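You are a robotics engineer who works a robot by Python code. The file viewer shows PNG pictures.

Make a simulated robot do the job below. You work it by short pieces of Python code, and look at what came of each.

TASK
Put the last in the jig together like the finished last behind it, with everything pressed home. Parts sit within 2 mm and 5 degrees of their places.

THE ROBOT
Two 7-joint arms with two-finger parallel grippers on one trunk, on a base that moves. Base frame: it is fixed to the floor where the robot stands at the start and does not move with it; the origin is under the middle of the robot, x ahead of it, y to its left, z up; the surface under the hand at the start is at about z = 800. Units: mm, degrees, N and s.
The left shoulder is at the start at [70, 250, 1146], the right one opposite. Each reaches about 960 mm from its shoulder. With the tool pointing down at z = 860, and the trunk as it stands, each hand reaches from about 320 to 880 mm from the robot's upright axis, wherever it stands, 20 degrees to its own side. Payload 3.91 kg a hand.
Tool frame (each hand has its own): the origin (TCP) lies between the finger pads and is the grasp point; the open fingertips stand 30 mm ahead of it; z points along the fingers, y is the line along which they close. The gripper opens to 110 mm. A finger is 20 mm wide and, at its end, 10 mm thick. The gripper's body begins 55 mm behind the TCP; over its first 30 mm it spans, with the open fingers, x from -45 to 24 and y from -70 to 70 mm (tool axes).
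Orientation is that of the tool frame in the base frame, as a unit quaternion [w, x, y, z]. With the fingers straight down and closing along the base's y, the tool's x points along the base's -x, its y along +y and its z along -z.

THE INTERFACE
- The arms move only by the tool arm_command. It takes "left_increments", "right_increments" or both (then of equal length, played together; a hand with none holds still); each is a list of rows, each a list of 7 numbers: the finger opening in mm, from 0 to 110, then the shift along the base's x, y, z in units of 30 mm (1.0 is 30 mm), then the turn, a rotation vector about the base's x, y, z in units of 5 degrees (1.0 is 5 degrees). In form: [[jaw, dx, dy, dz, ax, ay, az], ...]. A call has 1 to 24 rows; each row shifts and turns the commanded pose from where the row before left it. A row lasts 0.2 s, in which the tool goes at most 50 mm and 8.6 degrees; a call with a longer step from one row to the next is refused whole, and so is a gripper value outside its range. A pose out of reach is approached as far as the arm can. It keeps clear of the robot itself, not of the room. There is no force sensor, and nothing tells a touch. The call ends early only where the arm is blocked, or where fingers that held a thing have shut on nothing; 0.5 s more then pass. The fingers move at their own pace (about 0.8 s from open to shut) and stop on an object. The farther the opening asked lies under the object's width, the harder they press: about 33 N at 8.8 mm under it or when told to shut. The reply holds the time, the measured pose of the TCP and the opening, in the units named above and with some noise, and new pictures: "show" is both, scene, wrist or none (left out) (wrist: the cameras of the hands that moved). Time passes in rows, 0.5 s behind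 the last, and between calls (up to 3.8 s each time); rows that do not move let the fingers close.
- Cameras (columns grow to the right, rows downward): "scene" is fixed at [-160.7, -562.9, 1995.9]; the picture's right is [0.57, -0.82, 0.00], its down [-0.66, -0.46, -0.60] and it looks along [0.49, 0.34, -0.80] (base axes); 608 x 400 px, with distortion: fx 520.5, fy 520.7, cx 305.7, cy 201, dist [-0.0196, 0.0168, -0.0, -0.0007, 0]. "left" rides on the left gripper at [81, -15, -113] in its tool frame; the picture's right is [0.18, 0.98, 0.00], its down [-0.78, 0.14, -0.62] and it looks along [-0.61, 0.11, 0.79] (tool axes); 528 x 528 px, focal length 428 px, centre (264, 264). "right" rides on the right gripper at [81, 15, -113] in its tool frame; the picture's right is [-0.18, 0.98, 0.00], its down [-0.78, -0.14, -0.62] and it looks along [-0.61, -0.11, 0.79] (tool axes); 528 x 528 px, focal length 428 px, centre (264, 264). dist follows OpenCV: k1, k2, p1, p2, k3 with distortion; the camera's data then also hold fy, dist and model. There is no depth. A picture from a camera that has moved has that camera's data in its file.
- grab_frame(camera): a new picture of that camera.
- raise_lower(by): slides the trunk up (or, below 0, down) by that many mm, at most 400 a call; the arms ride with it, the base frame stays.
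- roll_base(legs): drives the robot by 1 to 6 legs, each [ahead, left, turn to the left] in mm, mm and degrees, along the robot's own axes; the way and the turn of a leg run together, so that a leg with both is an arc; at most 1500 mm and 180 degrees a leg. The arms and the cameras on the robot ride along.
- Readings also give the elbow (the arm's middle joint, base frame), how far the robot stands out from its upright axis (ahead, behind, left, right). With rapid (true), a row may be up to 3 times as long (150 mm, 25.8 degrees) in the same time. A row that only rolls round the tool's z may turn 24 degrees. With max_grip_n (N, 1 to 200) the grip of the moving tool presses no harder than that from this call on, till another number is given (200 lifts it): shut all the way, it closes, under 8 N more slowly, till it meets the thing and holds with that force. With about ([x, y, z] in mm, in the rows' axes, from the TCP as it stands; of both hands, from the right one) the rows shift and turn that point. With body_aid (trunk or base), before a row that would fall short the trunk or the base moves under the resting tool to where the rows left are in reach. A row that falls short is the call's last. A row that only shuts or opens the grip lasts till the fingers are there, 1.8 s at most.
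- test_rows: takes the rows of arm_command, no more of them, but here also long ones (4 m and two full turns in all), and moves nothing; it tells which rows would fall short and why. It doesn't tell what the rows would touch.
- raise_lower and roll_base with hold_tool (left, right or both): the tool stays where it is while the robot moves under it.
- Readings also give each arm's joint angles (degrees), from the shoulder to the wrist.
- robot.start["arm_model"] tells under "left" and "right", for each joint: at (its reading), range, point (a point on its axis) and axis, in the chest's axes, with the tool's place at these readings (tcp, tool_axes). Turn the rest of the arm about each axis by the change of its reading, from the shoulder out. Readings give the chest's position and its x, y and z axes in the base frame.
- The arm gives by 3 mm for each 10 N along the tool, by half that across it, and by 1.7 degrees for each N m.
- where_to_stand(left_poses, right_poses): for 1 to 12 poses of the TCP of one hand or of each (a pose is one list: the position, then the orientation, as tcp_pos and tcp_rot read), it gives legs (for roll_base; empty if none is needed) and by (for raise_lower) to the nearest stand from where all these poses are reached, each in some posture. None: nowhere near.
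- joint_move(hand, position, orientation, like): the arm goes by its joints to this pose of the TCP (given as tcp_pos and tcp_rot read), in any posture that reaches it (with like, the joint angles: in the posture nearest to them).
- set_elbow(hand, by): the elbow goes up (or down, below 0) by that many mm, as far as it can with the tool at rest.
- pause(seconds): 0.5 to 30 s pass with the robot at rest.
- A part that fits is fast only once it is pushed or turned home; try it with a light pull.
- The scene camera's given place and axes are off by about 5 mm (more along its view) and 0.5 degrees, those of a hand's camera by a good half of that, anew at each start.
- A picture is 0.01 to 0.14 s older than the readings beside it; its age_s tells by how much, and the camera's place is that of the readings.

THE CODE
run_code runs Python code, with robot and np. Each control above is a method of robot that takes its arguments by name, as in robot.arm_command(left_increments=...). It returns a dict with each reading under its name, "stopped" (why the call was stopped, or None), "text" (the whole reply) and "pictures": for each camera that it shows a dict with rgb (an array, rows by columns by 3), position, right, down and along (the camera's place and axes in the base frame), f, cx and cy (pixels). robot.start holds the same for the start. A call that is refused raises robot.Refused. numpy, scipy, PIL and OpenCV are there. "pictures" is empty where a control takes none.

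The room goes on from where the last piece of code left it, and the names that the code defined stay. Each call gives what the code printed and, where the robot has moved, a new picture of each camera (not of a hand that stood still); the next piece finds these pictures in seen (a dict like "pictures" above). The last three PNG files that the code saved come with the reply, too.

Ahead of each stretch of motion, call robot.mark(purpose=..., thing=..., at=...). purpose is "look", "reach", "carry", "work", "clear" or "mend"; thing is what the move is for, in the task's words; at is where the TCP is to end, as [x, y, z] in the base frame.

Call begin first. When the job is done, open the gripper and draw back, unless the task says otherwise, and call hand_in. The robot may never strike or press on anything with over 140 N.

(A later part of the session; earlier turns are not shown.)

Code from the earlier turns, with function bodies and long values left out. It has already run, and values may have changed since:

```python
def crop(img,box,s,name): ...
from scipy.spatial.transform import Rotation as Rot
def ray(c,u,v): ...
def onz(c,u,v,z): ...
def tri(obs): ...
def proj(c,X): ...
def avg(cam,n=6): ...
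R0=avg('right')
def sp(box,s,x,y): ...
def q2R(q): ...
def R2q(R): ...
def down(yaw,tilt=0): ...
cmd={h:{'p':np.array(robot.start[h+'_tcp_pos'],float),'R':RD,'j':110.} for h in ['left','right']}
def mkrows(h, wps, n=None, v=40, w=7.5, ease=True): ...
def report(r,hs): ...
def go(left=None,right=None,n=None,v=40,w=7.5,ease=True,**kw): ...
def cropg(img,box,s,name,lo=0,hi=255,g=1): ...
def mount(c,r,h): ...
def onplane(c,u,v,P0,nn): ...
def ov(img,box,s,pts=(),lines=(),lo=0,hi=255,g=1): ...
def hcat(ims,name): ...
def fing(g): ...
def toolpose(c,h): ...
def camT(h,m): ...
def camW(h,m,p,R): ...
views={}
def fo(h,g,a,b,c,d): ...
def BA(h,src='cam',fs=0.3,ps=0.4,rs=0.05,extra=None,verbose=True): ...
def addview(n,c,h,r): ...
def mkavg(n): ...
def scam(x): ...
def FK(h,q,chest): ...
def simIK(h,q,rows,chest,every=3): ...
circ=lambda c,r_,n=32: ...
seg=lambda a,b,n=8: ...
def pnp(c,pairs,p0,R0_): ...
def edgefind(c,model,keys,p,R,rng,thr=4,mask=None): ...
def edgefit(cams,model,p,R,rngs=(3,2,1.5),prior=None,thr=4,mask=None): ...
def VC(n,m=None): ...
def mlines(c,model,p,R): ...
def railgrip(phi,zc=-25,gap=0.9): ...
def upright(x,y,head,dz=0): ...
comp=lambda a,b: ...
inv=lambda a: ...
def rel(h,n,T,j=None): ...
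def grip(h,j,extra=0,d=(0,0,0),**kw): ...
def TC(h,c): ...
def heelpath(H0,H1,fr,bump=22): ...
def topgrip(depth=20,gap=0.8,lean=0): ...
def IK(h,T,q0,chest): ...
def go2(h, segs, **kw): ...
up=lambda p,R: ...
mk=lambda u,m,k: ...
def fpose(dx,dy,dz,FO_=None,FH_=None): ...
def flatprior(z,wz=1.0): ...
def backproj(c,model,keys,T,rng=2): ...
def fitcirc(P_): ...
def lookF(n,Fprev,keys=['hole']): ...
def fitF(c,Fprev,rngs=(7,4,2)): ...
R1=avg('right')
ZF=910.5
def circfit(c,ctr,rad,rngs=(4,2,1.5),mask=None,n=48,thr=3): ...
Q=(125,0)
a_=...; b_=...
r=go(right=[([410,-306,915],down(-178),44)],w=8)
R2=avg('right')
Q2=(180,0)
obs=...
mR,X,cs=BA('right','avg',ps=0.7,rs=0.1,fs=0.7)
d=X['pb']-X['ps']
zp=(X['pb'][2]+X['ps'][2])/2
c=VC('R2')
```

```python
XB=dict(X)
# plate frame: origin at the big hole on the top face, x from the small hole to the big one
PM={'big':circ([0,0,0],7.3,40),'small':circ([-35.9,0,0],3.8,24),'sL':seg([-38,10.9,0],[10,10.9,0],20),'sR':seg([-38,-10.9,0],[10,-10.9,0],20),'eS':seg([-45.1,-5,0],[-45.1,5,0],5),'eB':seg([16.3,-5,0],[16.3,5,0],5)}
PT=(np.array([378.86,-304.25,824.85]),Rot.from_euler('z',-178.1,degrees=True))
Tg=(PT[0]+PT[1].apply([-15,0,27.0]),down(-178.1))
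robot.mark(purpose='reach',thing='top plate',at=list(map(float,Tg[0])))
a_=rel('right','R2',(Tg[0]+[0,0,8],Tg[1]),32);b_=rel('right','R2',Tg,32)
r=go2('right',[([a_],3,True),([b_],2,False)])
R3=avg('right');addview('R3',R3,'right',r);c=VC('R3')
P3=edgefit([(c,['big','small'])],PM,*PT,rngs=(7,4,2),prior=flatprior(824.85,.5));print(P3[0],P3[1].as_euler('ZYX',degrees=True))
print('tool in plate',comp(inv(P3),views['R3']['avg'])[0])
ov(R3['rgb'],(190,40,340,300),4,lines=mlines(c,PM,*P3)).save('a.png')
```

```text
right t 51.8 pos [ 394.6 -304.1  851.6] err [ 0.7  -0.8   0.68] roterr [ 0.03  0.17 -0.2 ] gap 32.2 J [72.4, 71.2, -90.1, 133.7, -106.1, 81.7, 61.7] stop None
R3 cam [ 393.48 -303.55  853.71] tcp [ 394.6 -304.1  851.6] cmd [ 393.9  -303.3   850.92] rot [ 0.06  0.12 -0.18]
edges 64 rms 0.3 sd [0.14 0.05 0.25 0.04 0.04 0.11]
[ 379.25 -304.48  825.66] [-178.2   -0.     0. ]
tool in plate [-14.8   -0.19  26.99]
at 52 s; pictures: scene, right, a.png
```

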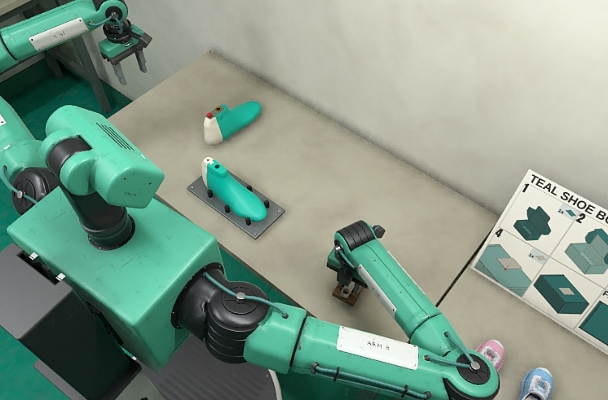

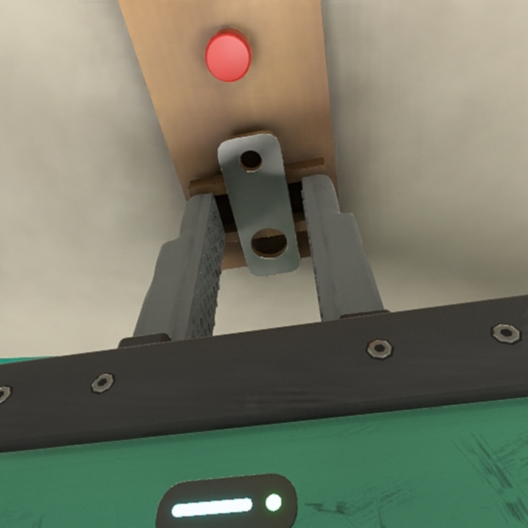

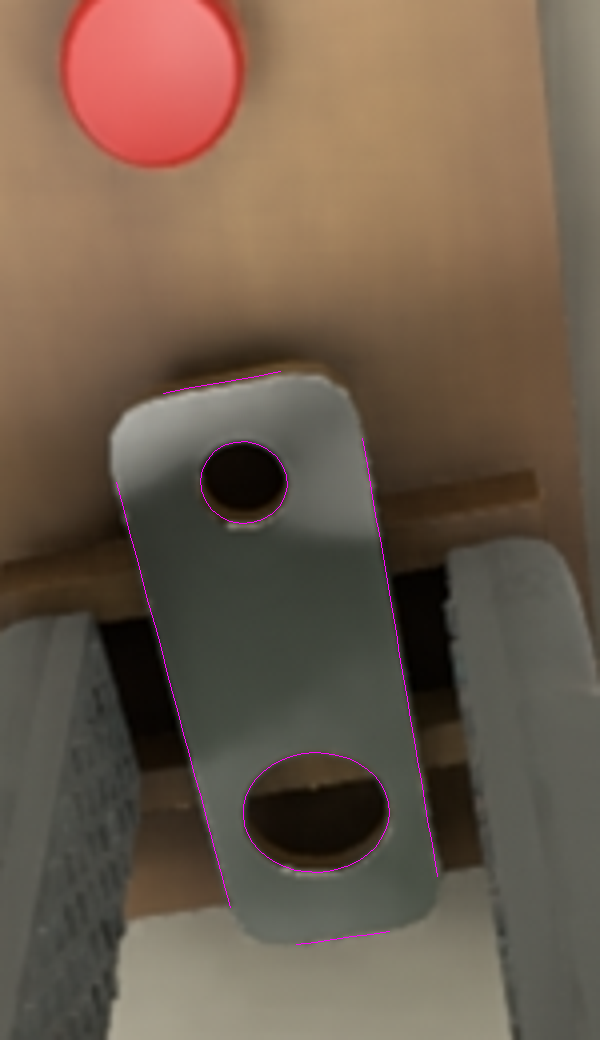

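```python
r=grip('right',0,0,max_grip_n=22)
R4=avg('right');ip0=comp(inv(views['R3']['avg']),P3)
if 18<r['right_finger_gap']<23.5:
    robot.mark(purpose='carry',thing='top plate',at=[461.6,183,940.5])
    r=go(right=[(cmd['right']['p']+[0,0,10],None,None)],n=2)
    R5=avg('right');addview('R5',R5,'right',r)
    ip=edgefit([(TC('right',R5),['big','small'])],PM,*ip0,rngs=(5,3,2),prior=lambda p,R:np.r_[(p-ip0[0])*.5,np.degrees((R*ip0[1].inv()).as_rotvec())*1]);print(ip[0],ip[0]-ip0[0],np.degrees((ip[1]*ip0[1].inv()).as_rotvec()))
    hcat([ov(c_['rgb'],(200,120,320,290),5,lines=mlines(TC('right',R5),PM,*ip0)) for c_ in (R4,R5)],'a.png')
```

```text
right t 52.6 pos [ 394.5 -304.1  851.6] err [ 0.6  -0.8   0.68] roterr [ 0.03  0.28 -0.08] gap 21.5 J [72.4, 71.2, -90.1, 133.6, -105.9, 81.8, 61.7] stop None
right t 53.3 pos [ 394.9 -302.7  862.4] err [1.   0.6  1.48] roterr [ 0.03  0.17 -0.2 ] gap 21.5 J [73.2, 71.4, -89.2, 134.0, -104.6, 82.8, 61.6] stop None
R5 cam [ 393.53 -303.35  862.04] tcp [ 394.9 -302.7  862.4] cmd [ 393.9  -303.3   860.92] rot [ 0.    0.17 -0.12]
edges 68 rms 0.23 sd [0.25 0.06 0.38 0.37 0.33 0.11]
[-14.74   0.09  26.65] [ 0.14 -0.09 -0.3 ] [-0.04  0.13 -0.02]
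at 53 s; pictures: scene, right, a.png
```

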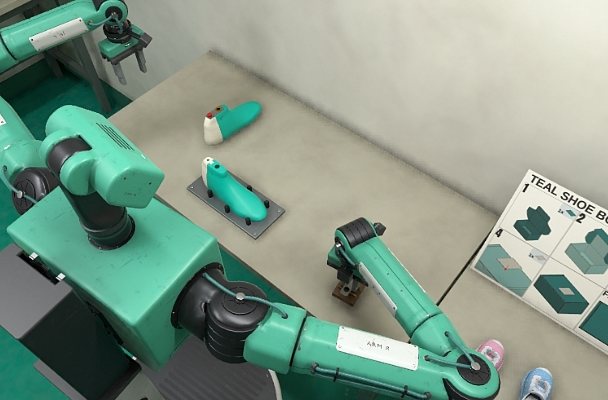

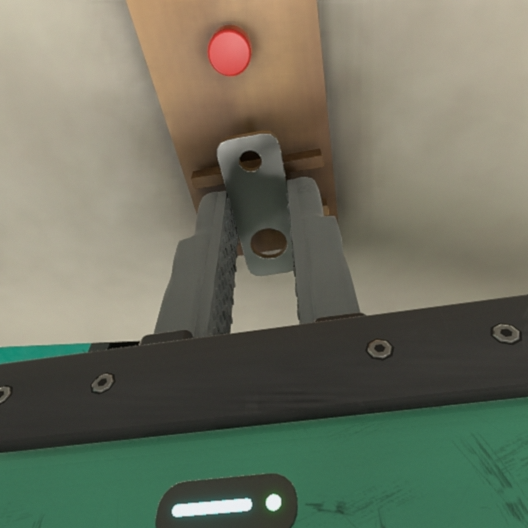

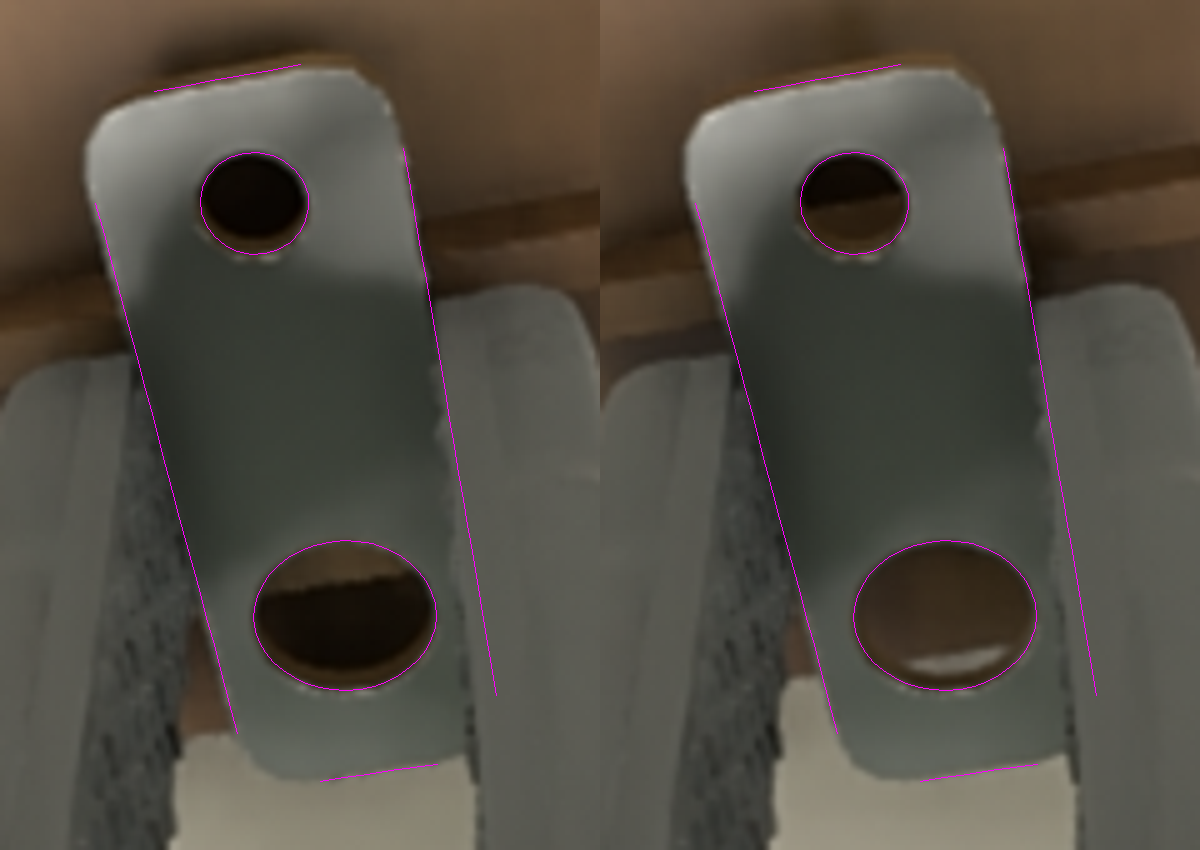

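```python
ip=((ip[0]+ip0[0])/2,ip0[1])
wps=[([398,-285,915],down(-174),None),([420,-160,975],down(-152),None),([457.5,148,985],down(-96.2),None)]
go2('right',[(wps,16,True)],test=True)
r=go2('right',[(wps,16,True)])
R6=avg('right');addview('R6',R6,'right',r);c=VC('R6')
LM={'big':circ([0,0,0],7.06,40),'small':circ([-36.16,0,0],3.5,24)}
LT=(np.array([459.95,168.26,910.5]),Rot.from_euler('z',-96.25,degrees=True))
ov(R6['rgb'],(170,0,330,290),4,lines=mlines(TC('right',R6),PM,*ip)+mlines(c,LM,*LT)).save('a.png')
```

```text
16 every row is in reach
right t 57.1 pos [458.5 149.3 985.3] err [1.  1.3 0.3] roterr [-0.08  0.09  0.04] gap 21.5 J [89.1, -1.1, -84.6, 94.4, -90.6, 95.4, 11.6] stop None
R6 cam [459.38 148.52 985.49] tcp [458.5 149.3 985.3] cmd [457.5 148.  985. ] rot [-0.02  0.08  0.05]
at 57 s; pictures: scene, right, a.png
```

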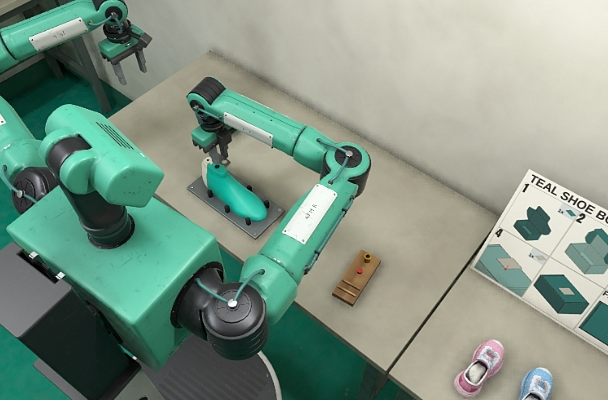

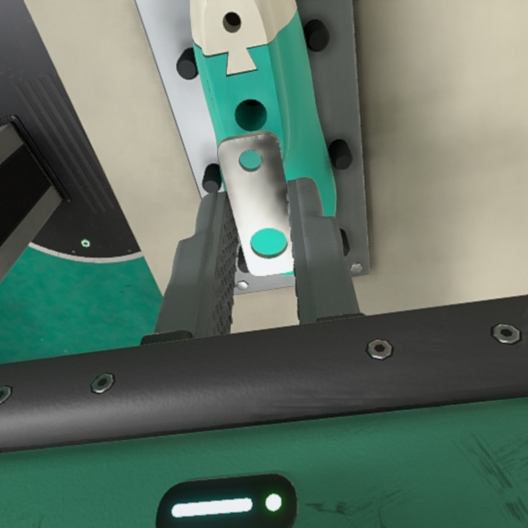

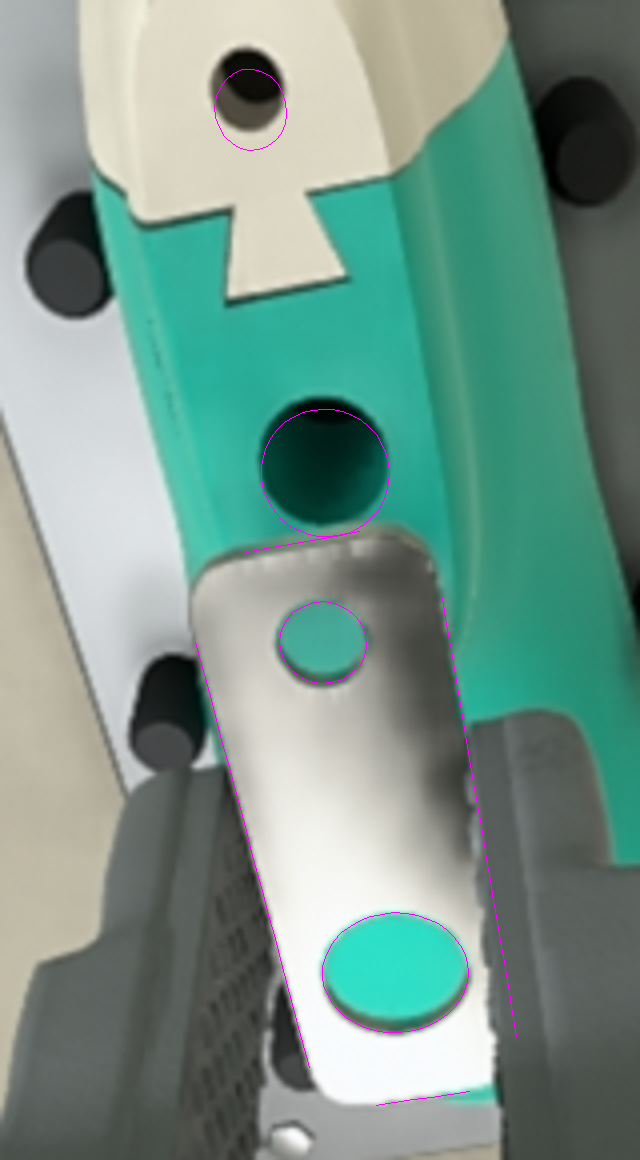

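```python
L6_=edgefit([(c,['big','small'])],LM,LT[0]+[0,1.5,0],LT[1],rngs=(4,2,1.5),prior=flatprior(910.5,.5),mask=lambda u,m,k:u[1]<128);print(L6_[0],L6_[1].as_euler('ZYX',degrees=True))
print(circfit(c,L6_[0],7.06,rngs=(2,1.5),mask=lambda u,m,k:u[1]<128),circfit(c,L6_[0]+L6_[1].apply([-36.16,0,0]),3.5))
Tp=comp(comp(L6_,(np.array([-0.12,0,3+2.0]),Rot.identity())),inv(ip));print(Tp[0])
robot.mark(purpose='carry',thing='top plate',at=list(map(float,Tp[0]-[0,0,2])))
a_=rel('right','R6',(Tp[0]+[0,-2,10],Tp[1]));b_=rel('right','R6',Tp)
r=go2('right',[([a_],3,True),([b_],2,False)])
R7=avg('right');addview('R7',R7,'right',r);c=VC('R7')
hcat([ov(R7['rgb'],(205,100,310,300),6,lines=mlines(TC('right',R7),PM,*ip)+mlines(c,LM,*L6_)),ov(R7['rgb'],(205,100,310,300),6,g=.7)],'a.png')
```

```text
edges 59 rms 0.2 sd [0.06 0.08 0.36 0.04 0.04 0.1 ]
[460.42 170.18 912.62] [-96.22  -0.     0.  ]
(array([460.43, 170.18, 912.62]), 6.99, 38, 0.04) (array([464.34, 206.15, 912.62]), 3.48, 48, 0.04)
[461.89 184.95 944.46]
right t 59.0 pos [460.3 184.3 945.7] err [-0.16  0.26  1.63] roterr [ 0.03 -0.18 -0.1 ] gap 21.5 J [86.5, -6.0, -87.8, 88.5, -93.9, 92.3, 10.6] stop None
R7 cam [460.81 184.03 945.33] tcp [460.3 184.3 945.7] cmd [460.46 184.04 944.07] rot [-0.   -0.25 -0.07]
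at 59 s; pictures: scene, right, a.png
```

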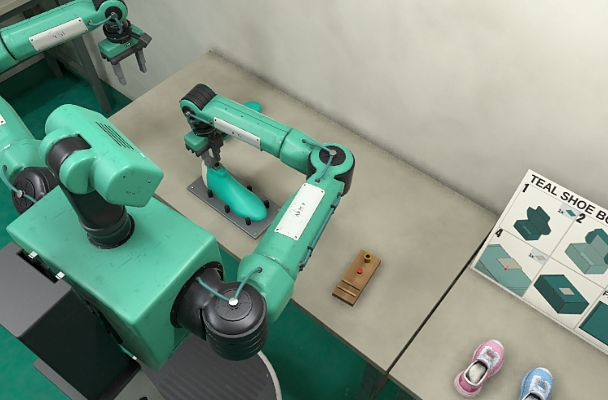

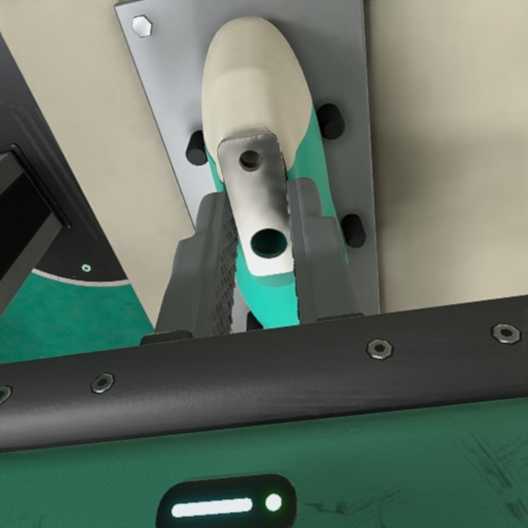

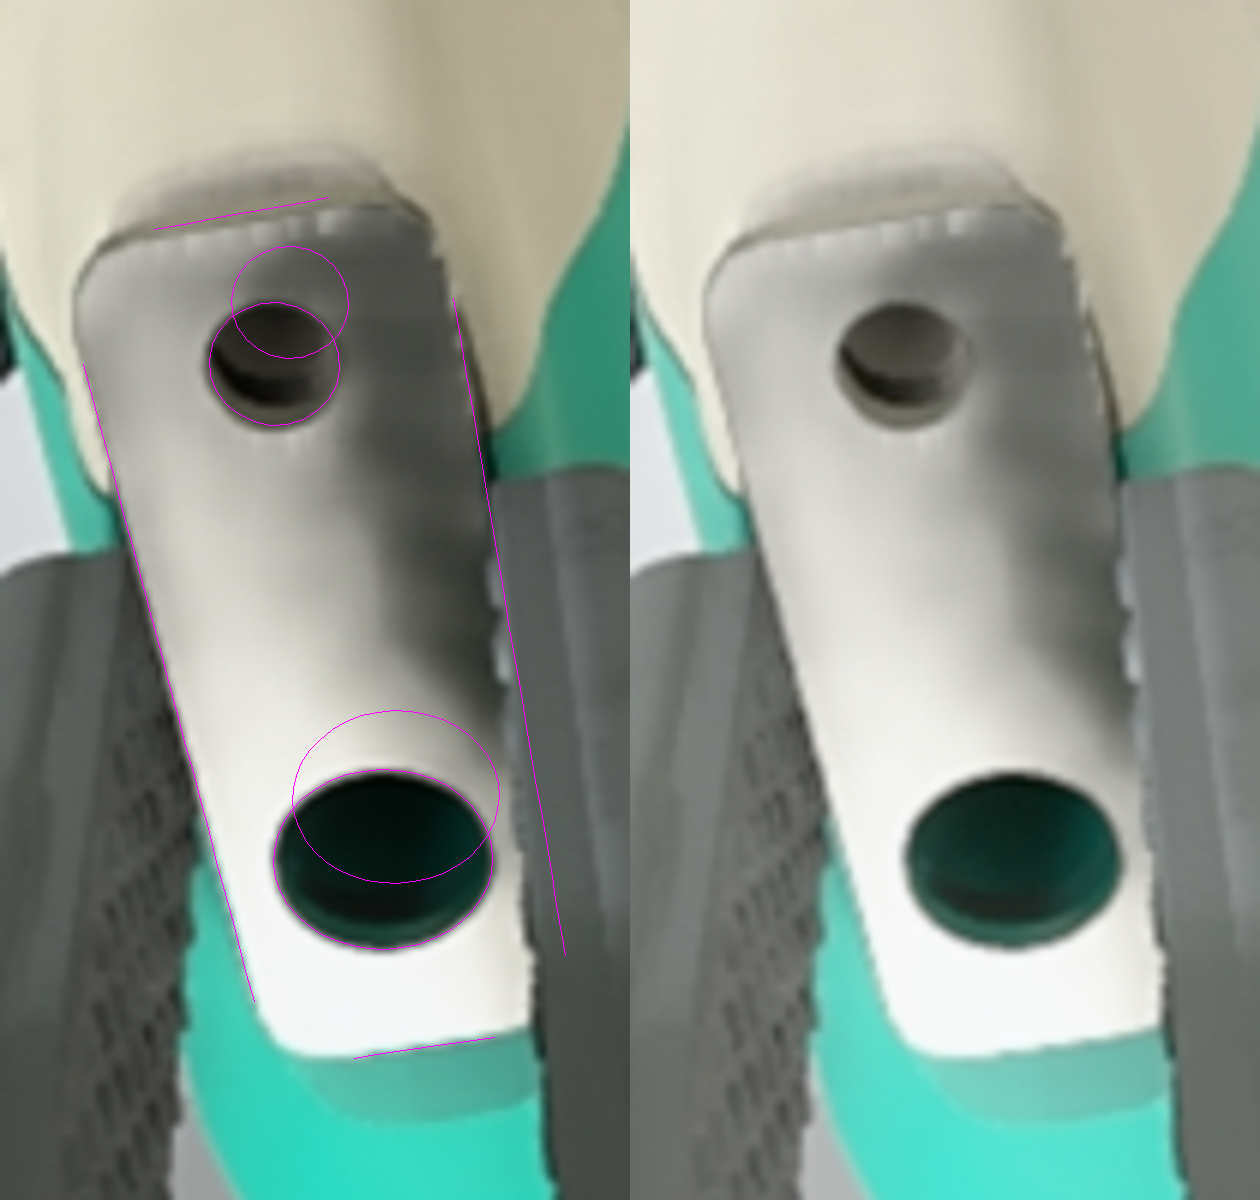

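```python
R7=avg('right',16);views['R7']['c']['rgb']=R7['rgb'];c=VC('R7')
PMb={'big':circ([0,0,-3],7.3,40),'small':circ([-35.9,0,-3],3.8,24)}
def holes(c_,c,LT_,nm='a.png'):
    ls=mlines(TC('right',c_),PM,*ip)+mlines(TC('right',c_),PMb,*ip)+mlines(c,LM,*LT_)
    hcat([ov(c_['rgb'],(232,142,270,178),16,lines=ls,hi=160,g=.6),ov(c_['rgb'],(232,142,270,178),16,hi=160,g=.6)],'a.png')
    hcat([ov(c_['rgb'],(246,222,292,264),14,lines=ls,hi=90,g=.6),ov(c_['rgb'],(246,222,292,264),14,hi=90,g=.6)],'b.png')
holes(R7,c,L6_)
print(comp(inv(L6_),comp(views['R7']['avg'],ip))[0])
```

```text
[ 0.78 -1.13  6.04]
at 59 s; pictures: a.png, b.png
```

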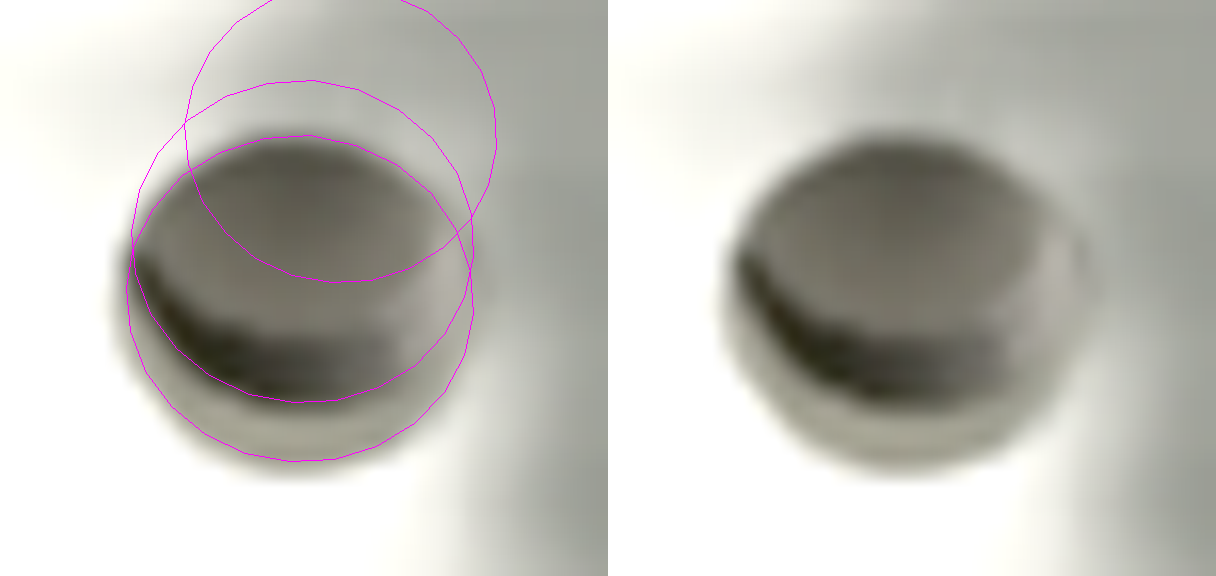

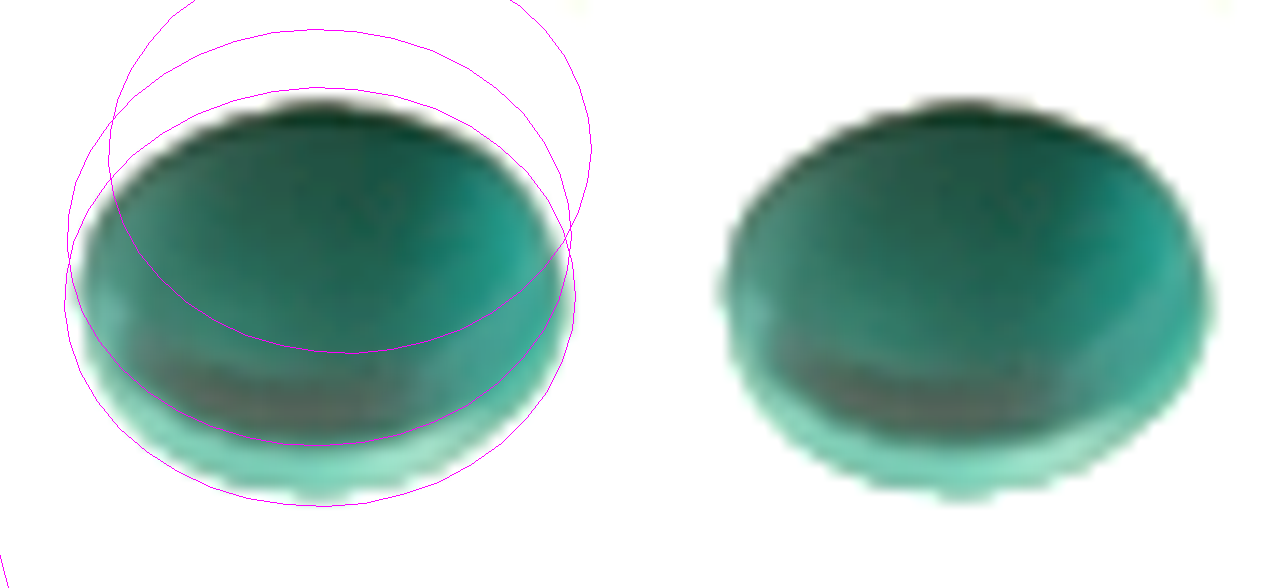

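```python
RL=L6_[1]
r=go(right=[(cmd['right']['p']+RL.apply([0.2,0,-4.0]),None,None)],n=2)
R8=avg('right',16);addview('R8',R8,'right',r);c=VC('R8')
def ideal(n): return comp(comp(views[n]['avg'],ip),(np.array([0.12,0,-3]),Rot.identity()))
holes(R8,c,ideal('R8'));print(ideal('R8')[0])
```

```text
right t 59.6 pos [462.2 183.8 941.7] err [ 1.77 -0.04  1.63] roterr [ 0.04 -0.02 -0.1 ] gap 21.5 J [86.3, -5.9, -88.0, 88.4, -94.1, 92.0, 10.5] stop None
R8 cam [461.84 183.03 941.19] tcp [462.2 183.8 941.7] cmd [460.43 183.84 940.07] rot [-0.02 -0.03 -0.05]
[460.58 168.64 911.6 ]
at 60 s; pictures: scene, right, a.png, b.png
```

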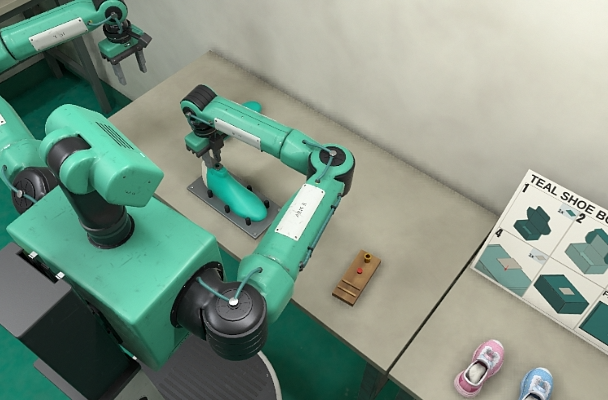

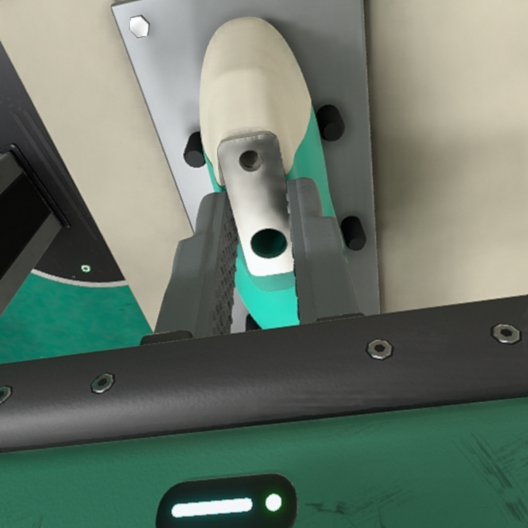

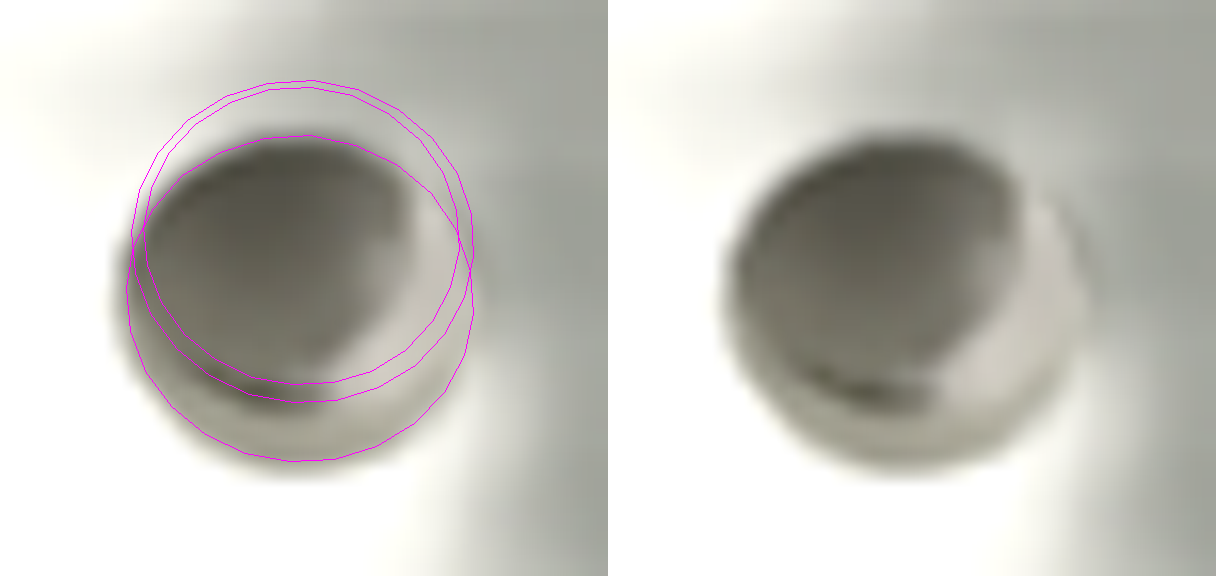

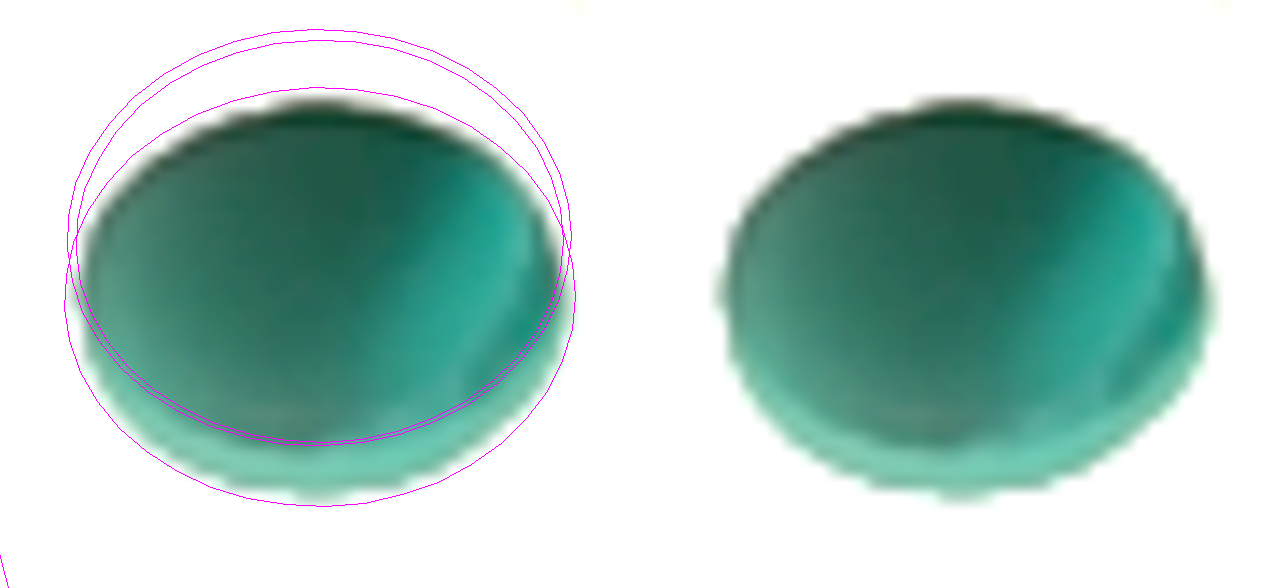

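```python
p=cmd['right']['p']+RL.apply([0.1,-0.85,0])
r=go2('right',[([(p,None,None)],1,False),([(p-[0,0,1.8],None,None)],2,False)])
R9=avg('right',16);addview('R9',R9,'right',r);c=VC('R9')
holes(R9,c,ideal('R9'));print(ideal('R9')[0])
```

```text
right t 60.4 pos [460.2 185.  939.9] err [0.62 1.16 1.63] roterr [ 0.04 -0.02 -0.1 ] gap 21.5 J [86.2, -5.9, -88.1, 88.6, -94.2, 91.9, 10.7] stop None
R9 cam [461.02 184.8  941.94] tcp [460.2 185.  939.9] cmd [459.58 183.84 938.27] rot [ 0.02 -0.1  -0.09]
[459.2  170.15 911.06]
at 60 s; pictures: scene, a.png, b.png
```

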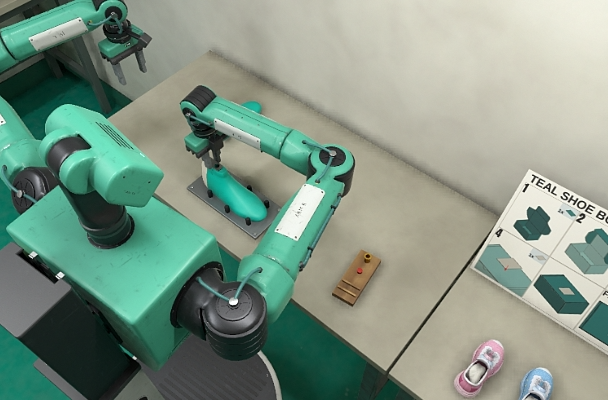

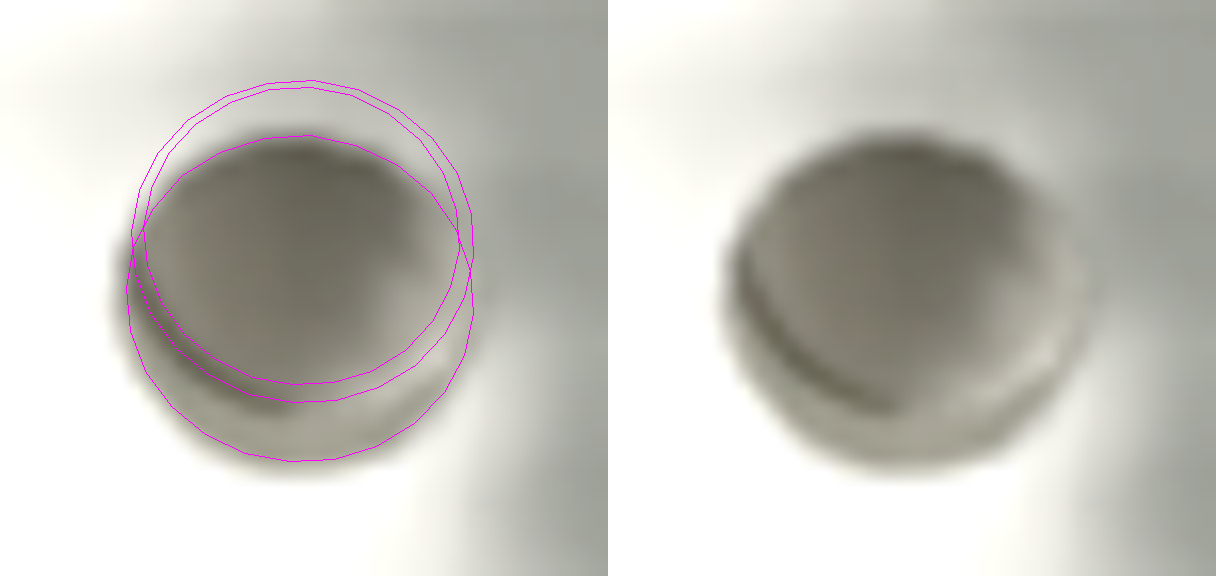

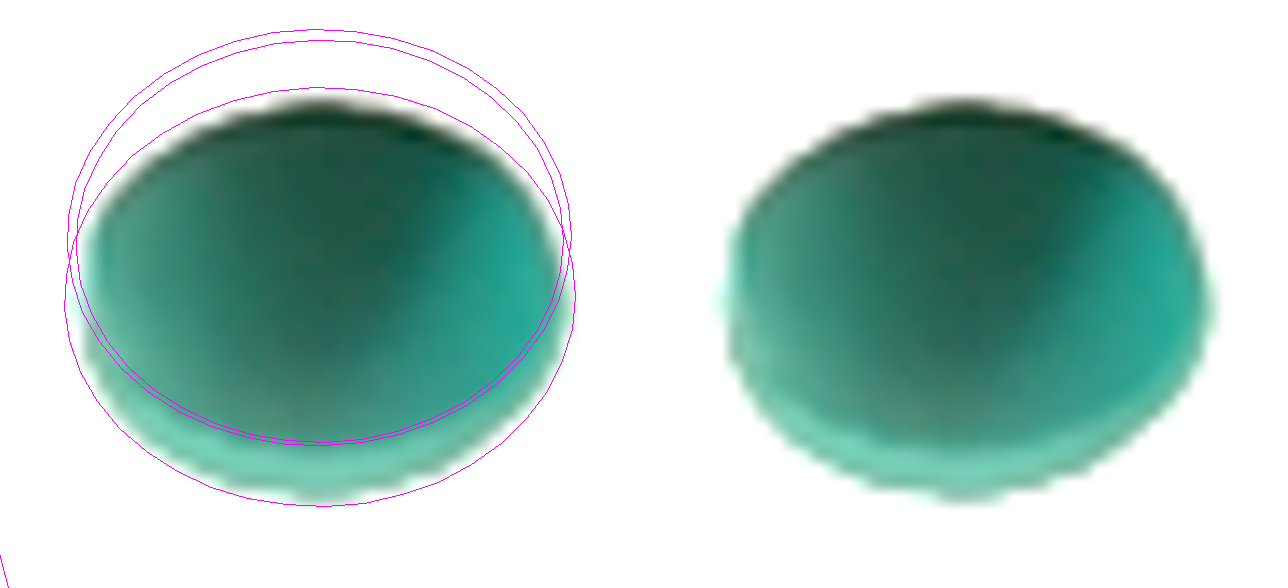

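```python
robot.mark(purpose='clear',thing='top plate',at=[458,160,975])
p=cmd['right']['p'].copy()
r=go2('right',[([(p+[0,0,0.6],None,31)],1,False),([(None,None,31)],1,False),([(p+[0,0,12],None,None),([458,160,975],None,None)],3,True)])
R10=avg('right',10);addview('R10',R10,'right',r);c=VC('R10')
P10=edgefit([(c,['big','small'])],PM,np.array([460,169.5,914]),RL,rngs=(5,3,1.5),prior=flatprior(914,.5));print(P10[0],P10[1].as_euler('ZYX',degrees=True))
hcat([ov(R10['rgb'],(195,10,300,185),6,lines=mlines(c,PM,*P10)),ov(R10['rgb'],(195,10,300,185),6,g=.7)],'a.png')
```

```text
right t 62.1 pos [458.5 159.9 976.5] err [ 0.5 -0.1  1.5] roterr [ 0.04 -0.02 -0.1 ] gap 30.9 J [88.7, -2.6, -85.4, 93.0, -91.4, 94.4, 11.7] stop None
R10 cam [456.61 159.38 976.07] tcp [458.5 159.9 976.5] cmd [458. 160. 975.] rot [-0.   -0.02 -0.04]
edges 66 rms 0.27 sd [0.06 0.1  0.29 0.04 0.04 0.13]
[458.86 169.64 914.61] [-96.3   0.   -0. ]
at 62 s; pictures: scene, right, a.png
```

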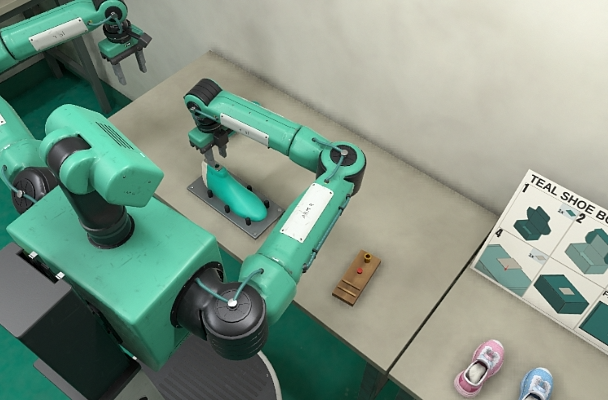

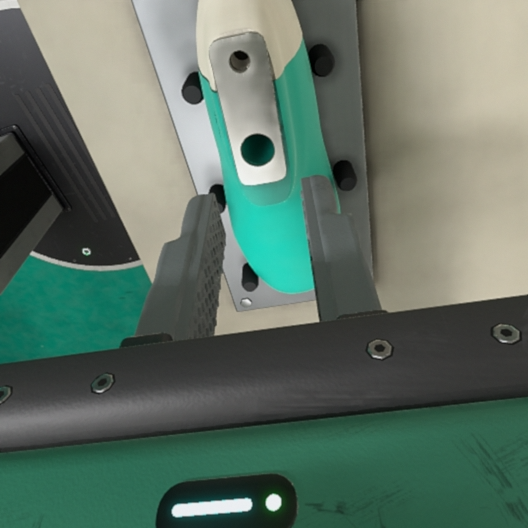

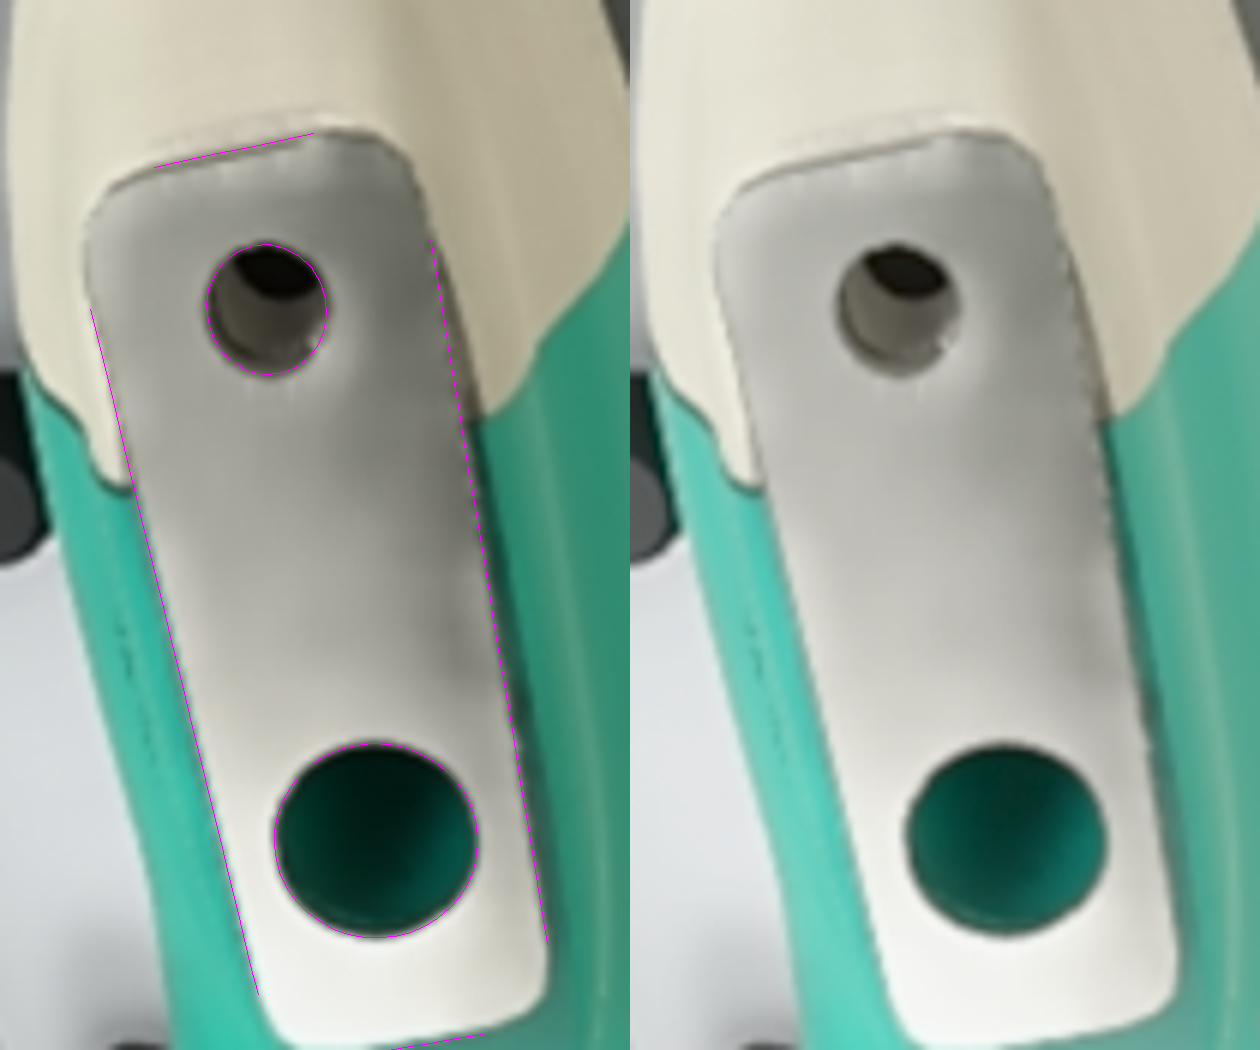

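```python
robot.mark(purpose='reach',thing='brass thimble',at=[489.4,-300.5,866])
r=go2('right',[([([478,-150,960],None,None),([487,-275,915],None,None),([489,-300,885],None,None)],14,True)])
R11=avg('right',10);addview('R11',R11,'right',r);c=VC('R11')
t_=circfit(c,[489.4,-300.5,839],9.65,rngs=(6,3,1.5));ti=circfit(c,t_[0],6.0);print(t_,ti)
ov(R11['rgb'],(110,110,330,260),6,lines=[proj(c,circ(t_[0],t_[1])),proj(c,circ(t_[0]-[0,0,23],6.7))]).save('a.png')
```

```text
right t 66.0 pos [ 490.5 -299.6  884.9] err [ 1.5  0.4 -0.1] roterr [-0.04 -0.09 -0.1 ] gap 30.9 J [78.4, 62.7, -87.3, 119.1, -98.5, 85.6, -27.1] stop None
R11 cam [ 489.13 -299.03  885.65] tcp [ 490.5 -299.6  884.9] cmd [ 489. -300.  885.] rot [-0.11 -0.03 -0.07]
(array([ 489.65, -299.87,  839.  ]), 7.85, 28, 0.32) (array([ 488.1 , -301.09,  839.  ]), 5.9, 44, 0.26)
at 66 s; pictures: scene, right, a.png
```

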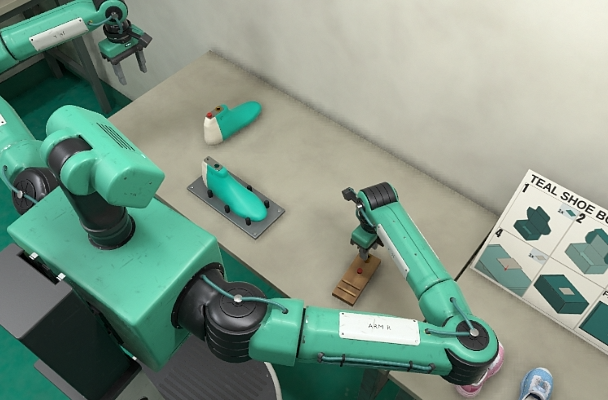

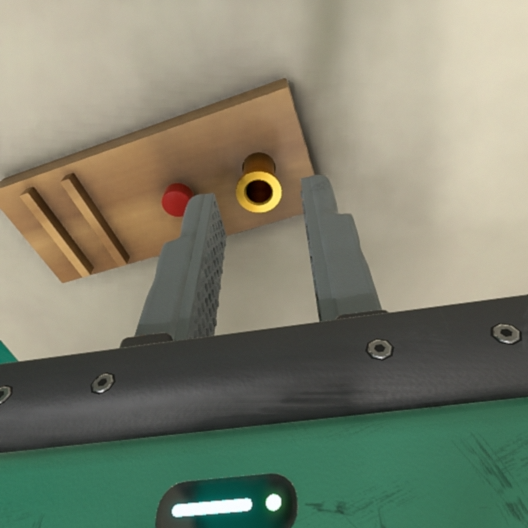

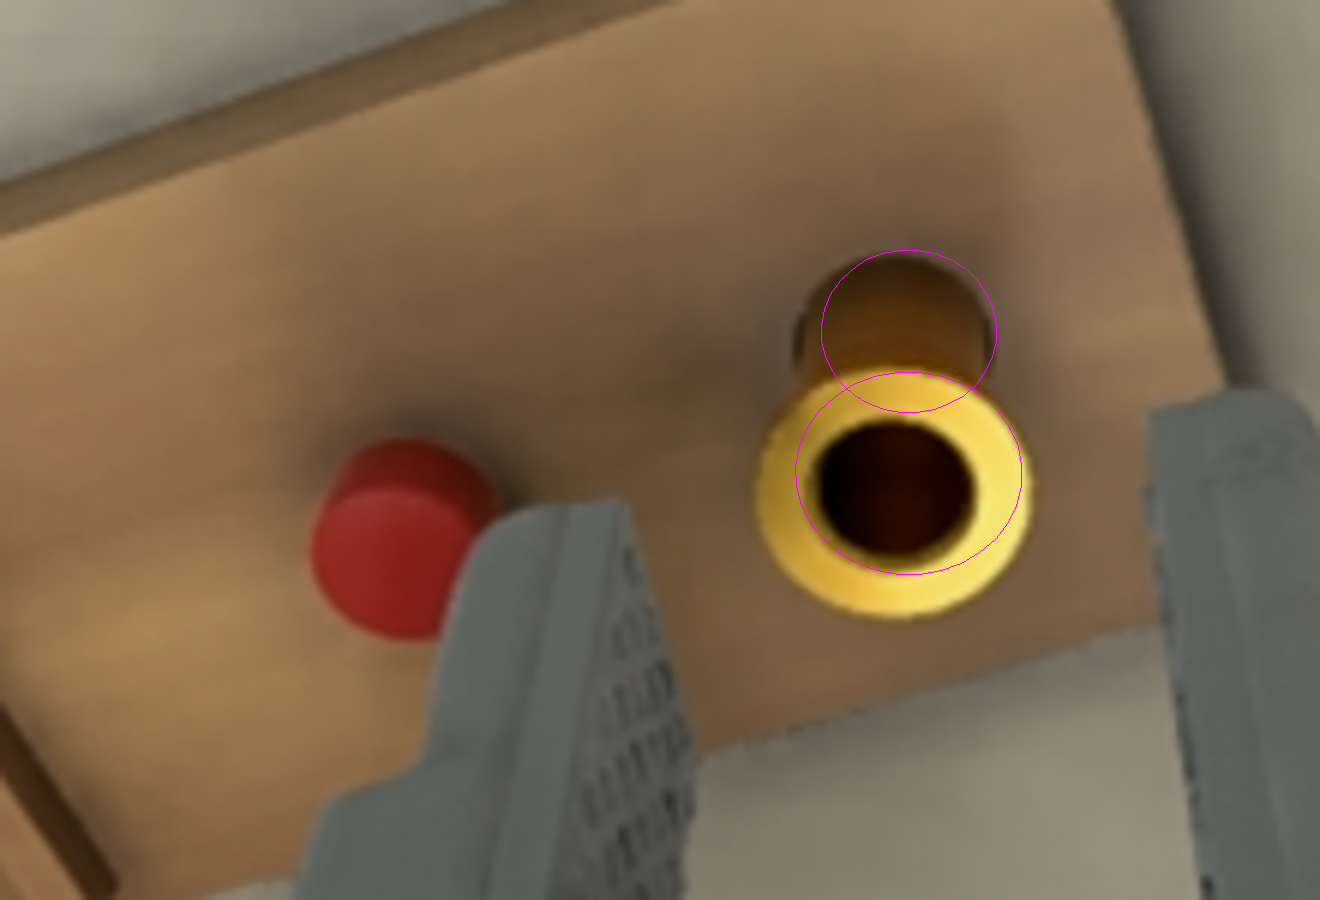

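```python
Q3=(110,110)
def cen(n,guess,rad,rngs=(3,2,1.5),mask=None):
    c=VC(n);t=circfit(c,guess,rad,rngs=rngs,mask=mask);return t,tuple(proj(c,t[0])[0])
t_,u=cen('R11',onz(c,*sp(Q3,6,895,494),839),9.65);print(t_,u)
obs+=[('R11','thim',u),('R11','pin',sp(Q3,6,398,560),1.0),('R11','bA',(288.3,86.2),1.0),('R11','bC',(64,282.5),1.0)]
c3=VC('R3');obs+=[('R3','pb',tuple(proj(c3,P3[0])[0])),('R3','ps',tuple(proj(c3,P3[0]+P3[1].apply([-35.9,0,0]))[0])),('R3','pin',(228,57),1.0)]
mR_old=mR.copy()
m2,X,cs=BA('right','avg',ps=0.7,rs=0.1,fs=0.7)
for n in ['R0','R1','R11']:
    cc=cs[n];cc['rgb']=views[n]['c']['rgb'];print(n,circfit(cc,X['thim'],9.65,rngs=(2,1.5)),circfit(cc,X['thim'],5.9,rngs=(2,1.5)))
hcat([ov(R11['rgb'],(228,145,290,220),12,g=.7),ov(R11['rgb'],(270,70,305,105),12,pts=[(288.3,86.2)])],'a.png')
```

```text
(array([ 488.1, -301.1,  839. ]), 9.57, 48, 0.08) (np.float64(258.3362969242022), np.float64(192.34417545438416))
avg chi2 11.6 dof 43 mount [ 0.5  -1.18 -1.49  0.02  0.02  0.35 -0.08] finger [ 0.83 -0.34 -0.03]
   R0 [-0.    0.06 -0.    0.01  0.   -0.  ]
   R1 [-0.45 -0.13 -0.14 -0.01  0.02  0.01]
   R2 [ 0.11 -0.05  0.28 -0.01  0.   -0.01]
   R3 [-0.06  0.2  -0.04  0.   -0.    0.01]
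   R5 [ 0.  0. -0.  0.  0.  0.]
   R6 [-0. -0.  0.  0. -0. -0.]
   R7 [-0. -0.  0.  0.  0.  0.]
   R8 [ 0. -0.  0. -0. -0. -0.]
   R9 [-0. -0. -0. -0. -0. -0.]
   R10 [-0.  0. -0.  0.  0. -0.]
   R11 [ 0.39 -0.08 -0.1  -0.   -0.01 -0.01]
   bA [ 510.92 -269.41  818.69]
   bB [ 512.79 -328.97  818.71]
   bC [ 363.5  -335.46  814.91]
   bD [ 361.71 -275.16  816.57]
   pb [ 379.63 -304.37  826.2 ]
   pin [ 448.92 -302.07  826.14]
   ps [ 415.19 -303.14  825.93]
   r1 [ 406.55 -277.89  822.78]
   r2 [ 408.39 -329.34  822.54]
   r3 [ 384.55 -278.54  822.32]
   r4 [ 386.35 -330.22  822.59]
   r5 [ 381.82 -330.22  823.11]
   thim [ 488.85 -300.11  841.01]
R0 (array([ 489.22, -300.16,  841.01]), 9.58, 48, 0.1) (array([ 489.2 , -300.19,  841.01]), 5.97, 48, 0.17)
R1 (array([ 488.8 , -300.38,  841.01]), 9.57, 48, 0.06) (array([ 488.83, -300.38,  841.01]), 5.94, 48, 0.08)
R11 (array([ 488.85, -300.12,  841.01]), 9.44, 48, 0.08) (array([ 488.77, -300.11,  841.01]), 5.86, 38, 0.07)
at 66 s; pictures: a.png
```

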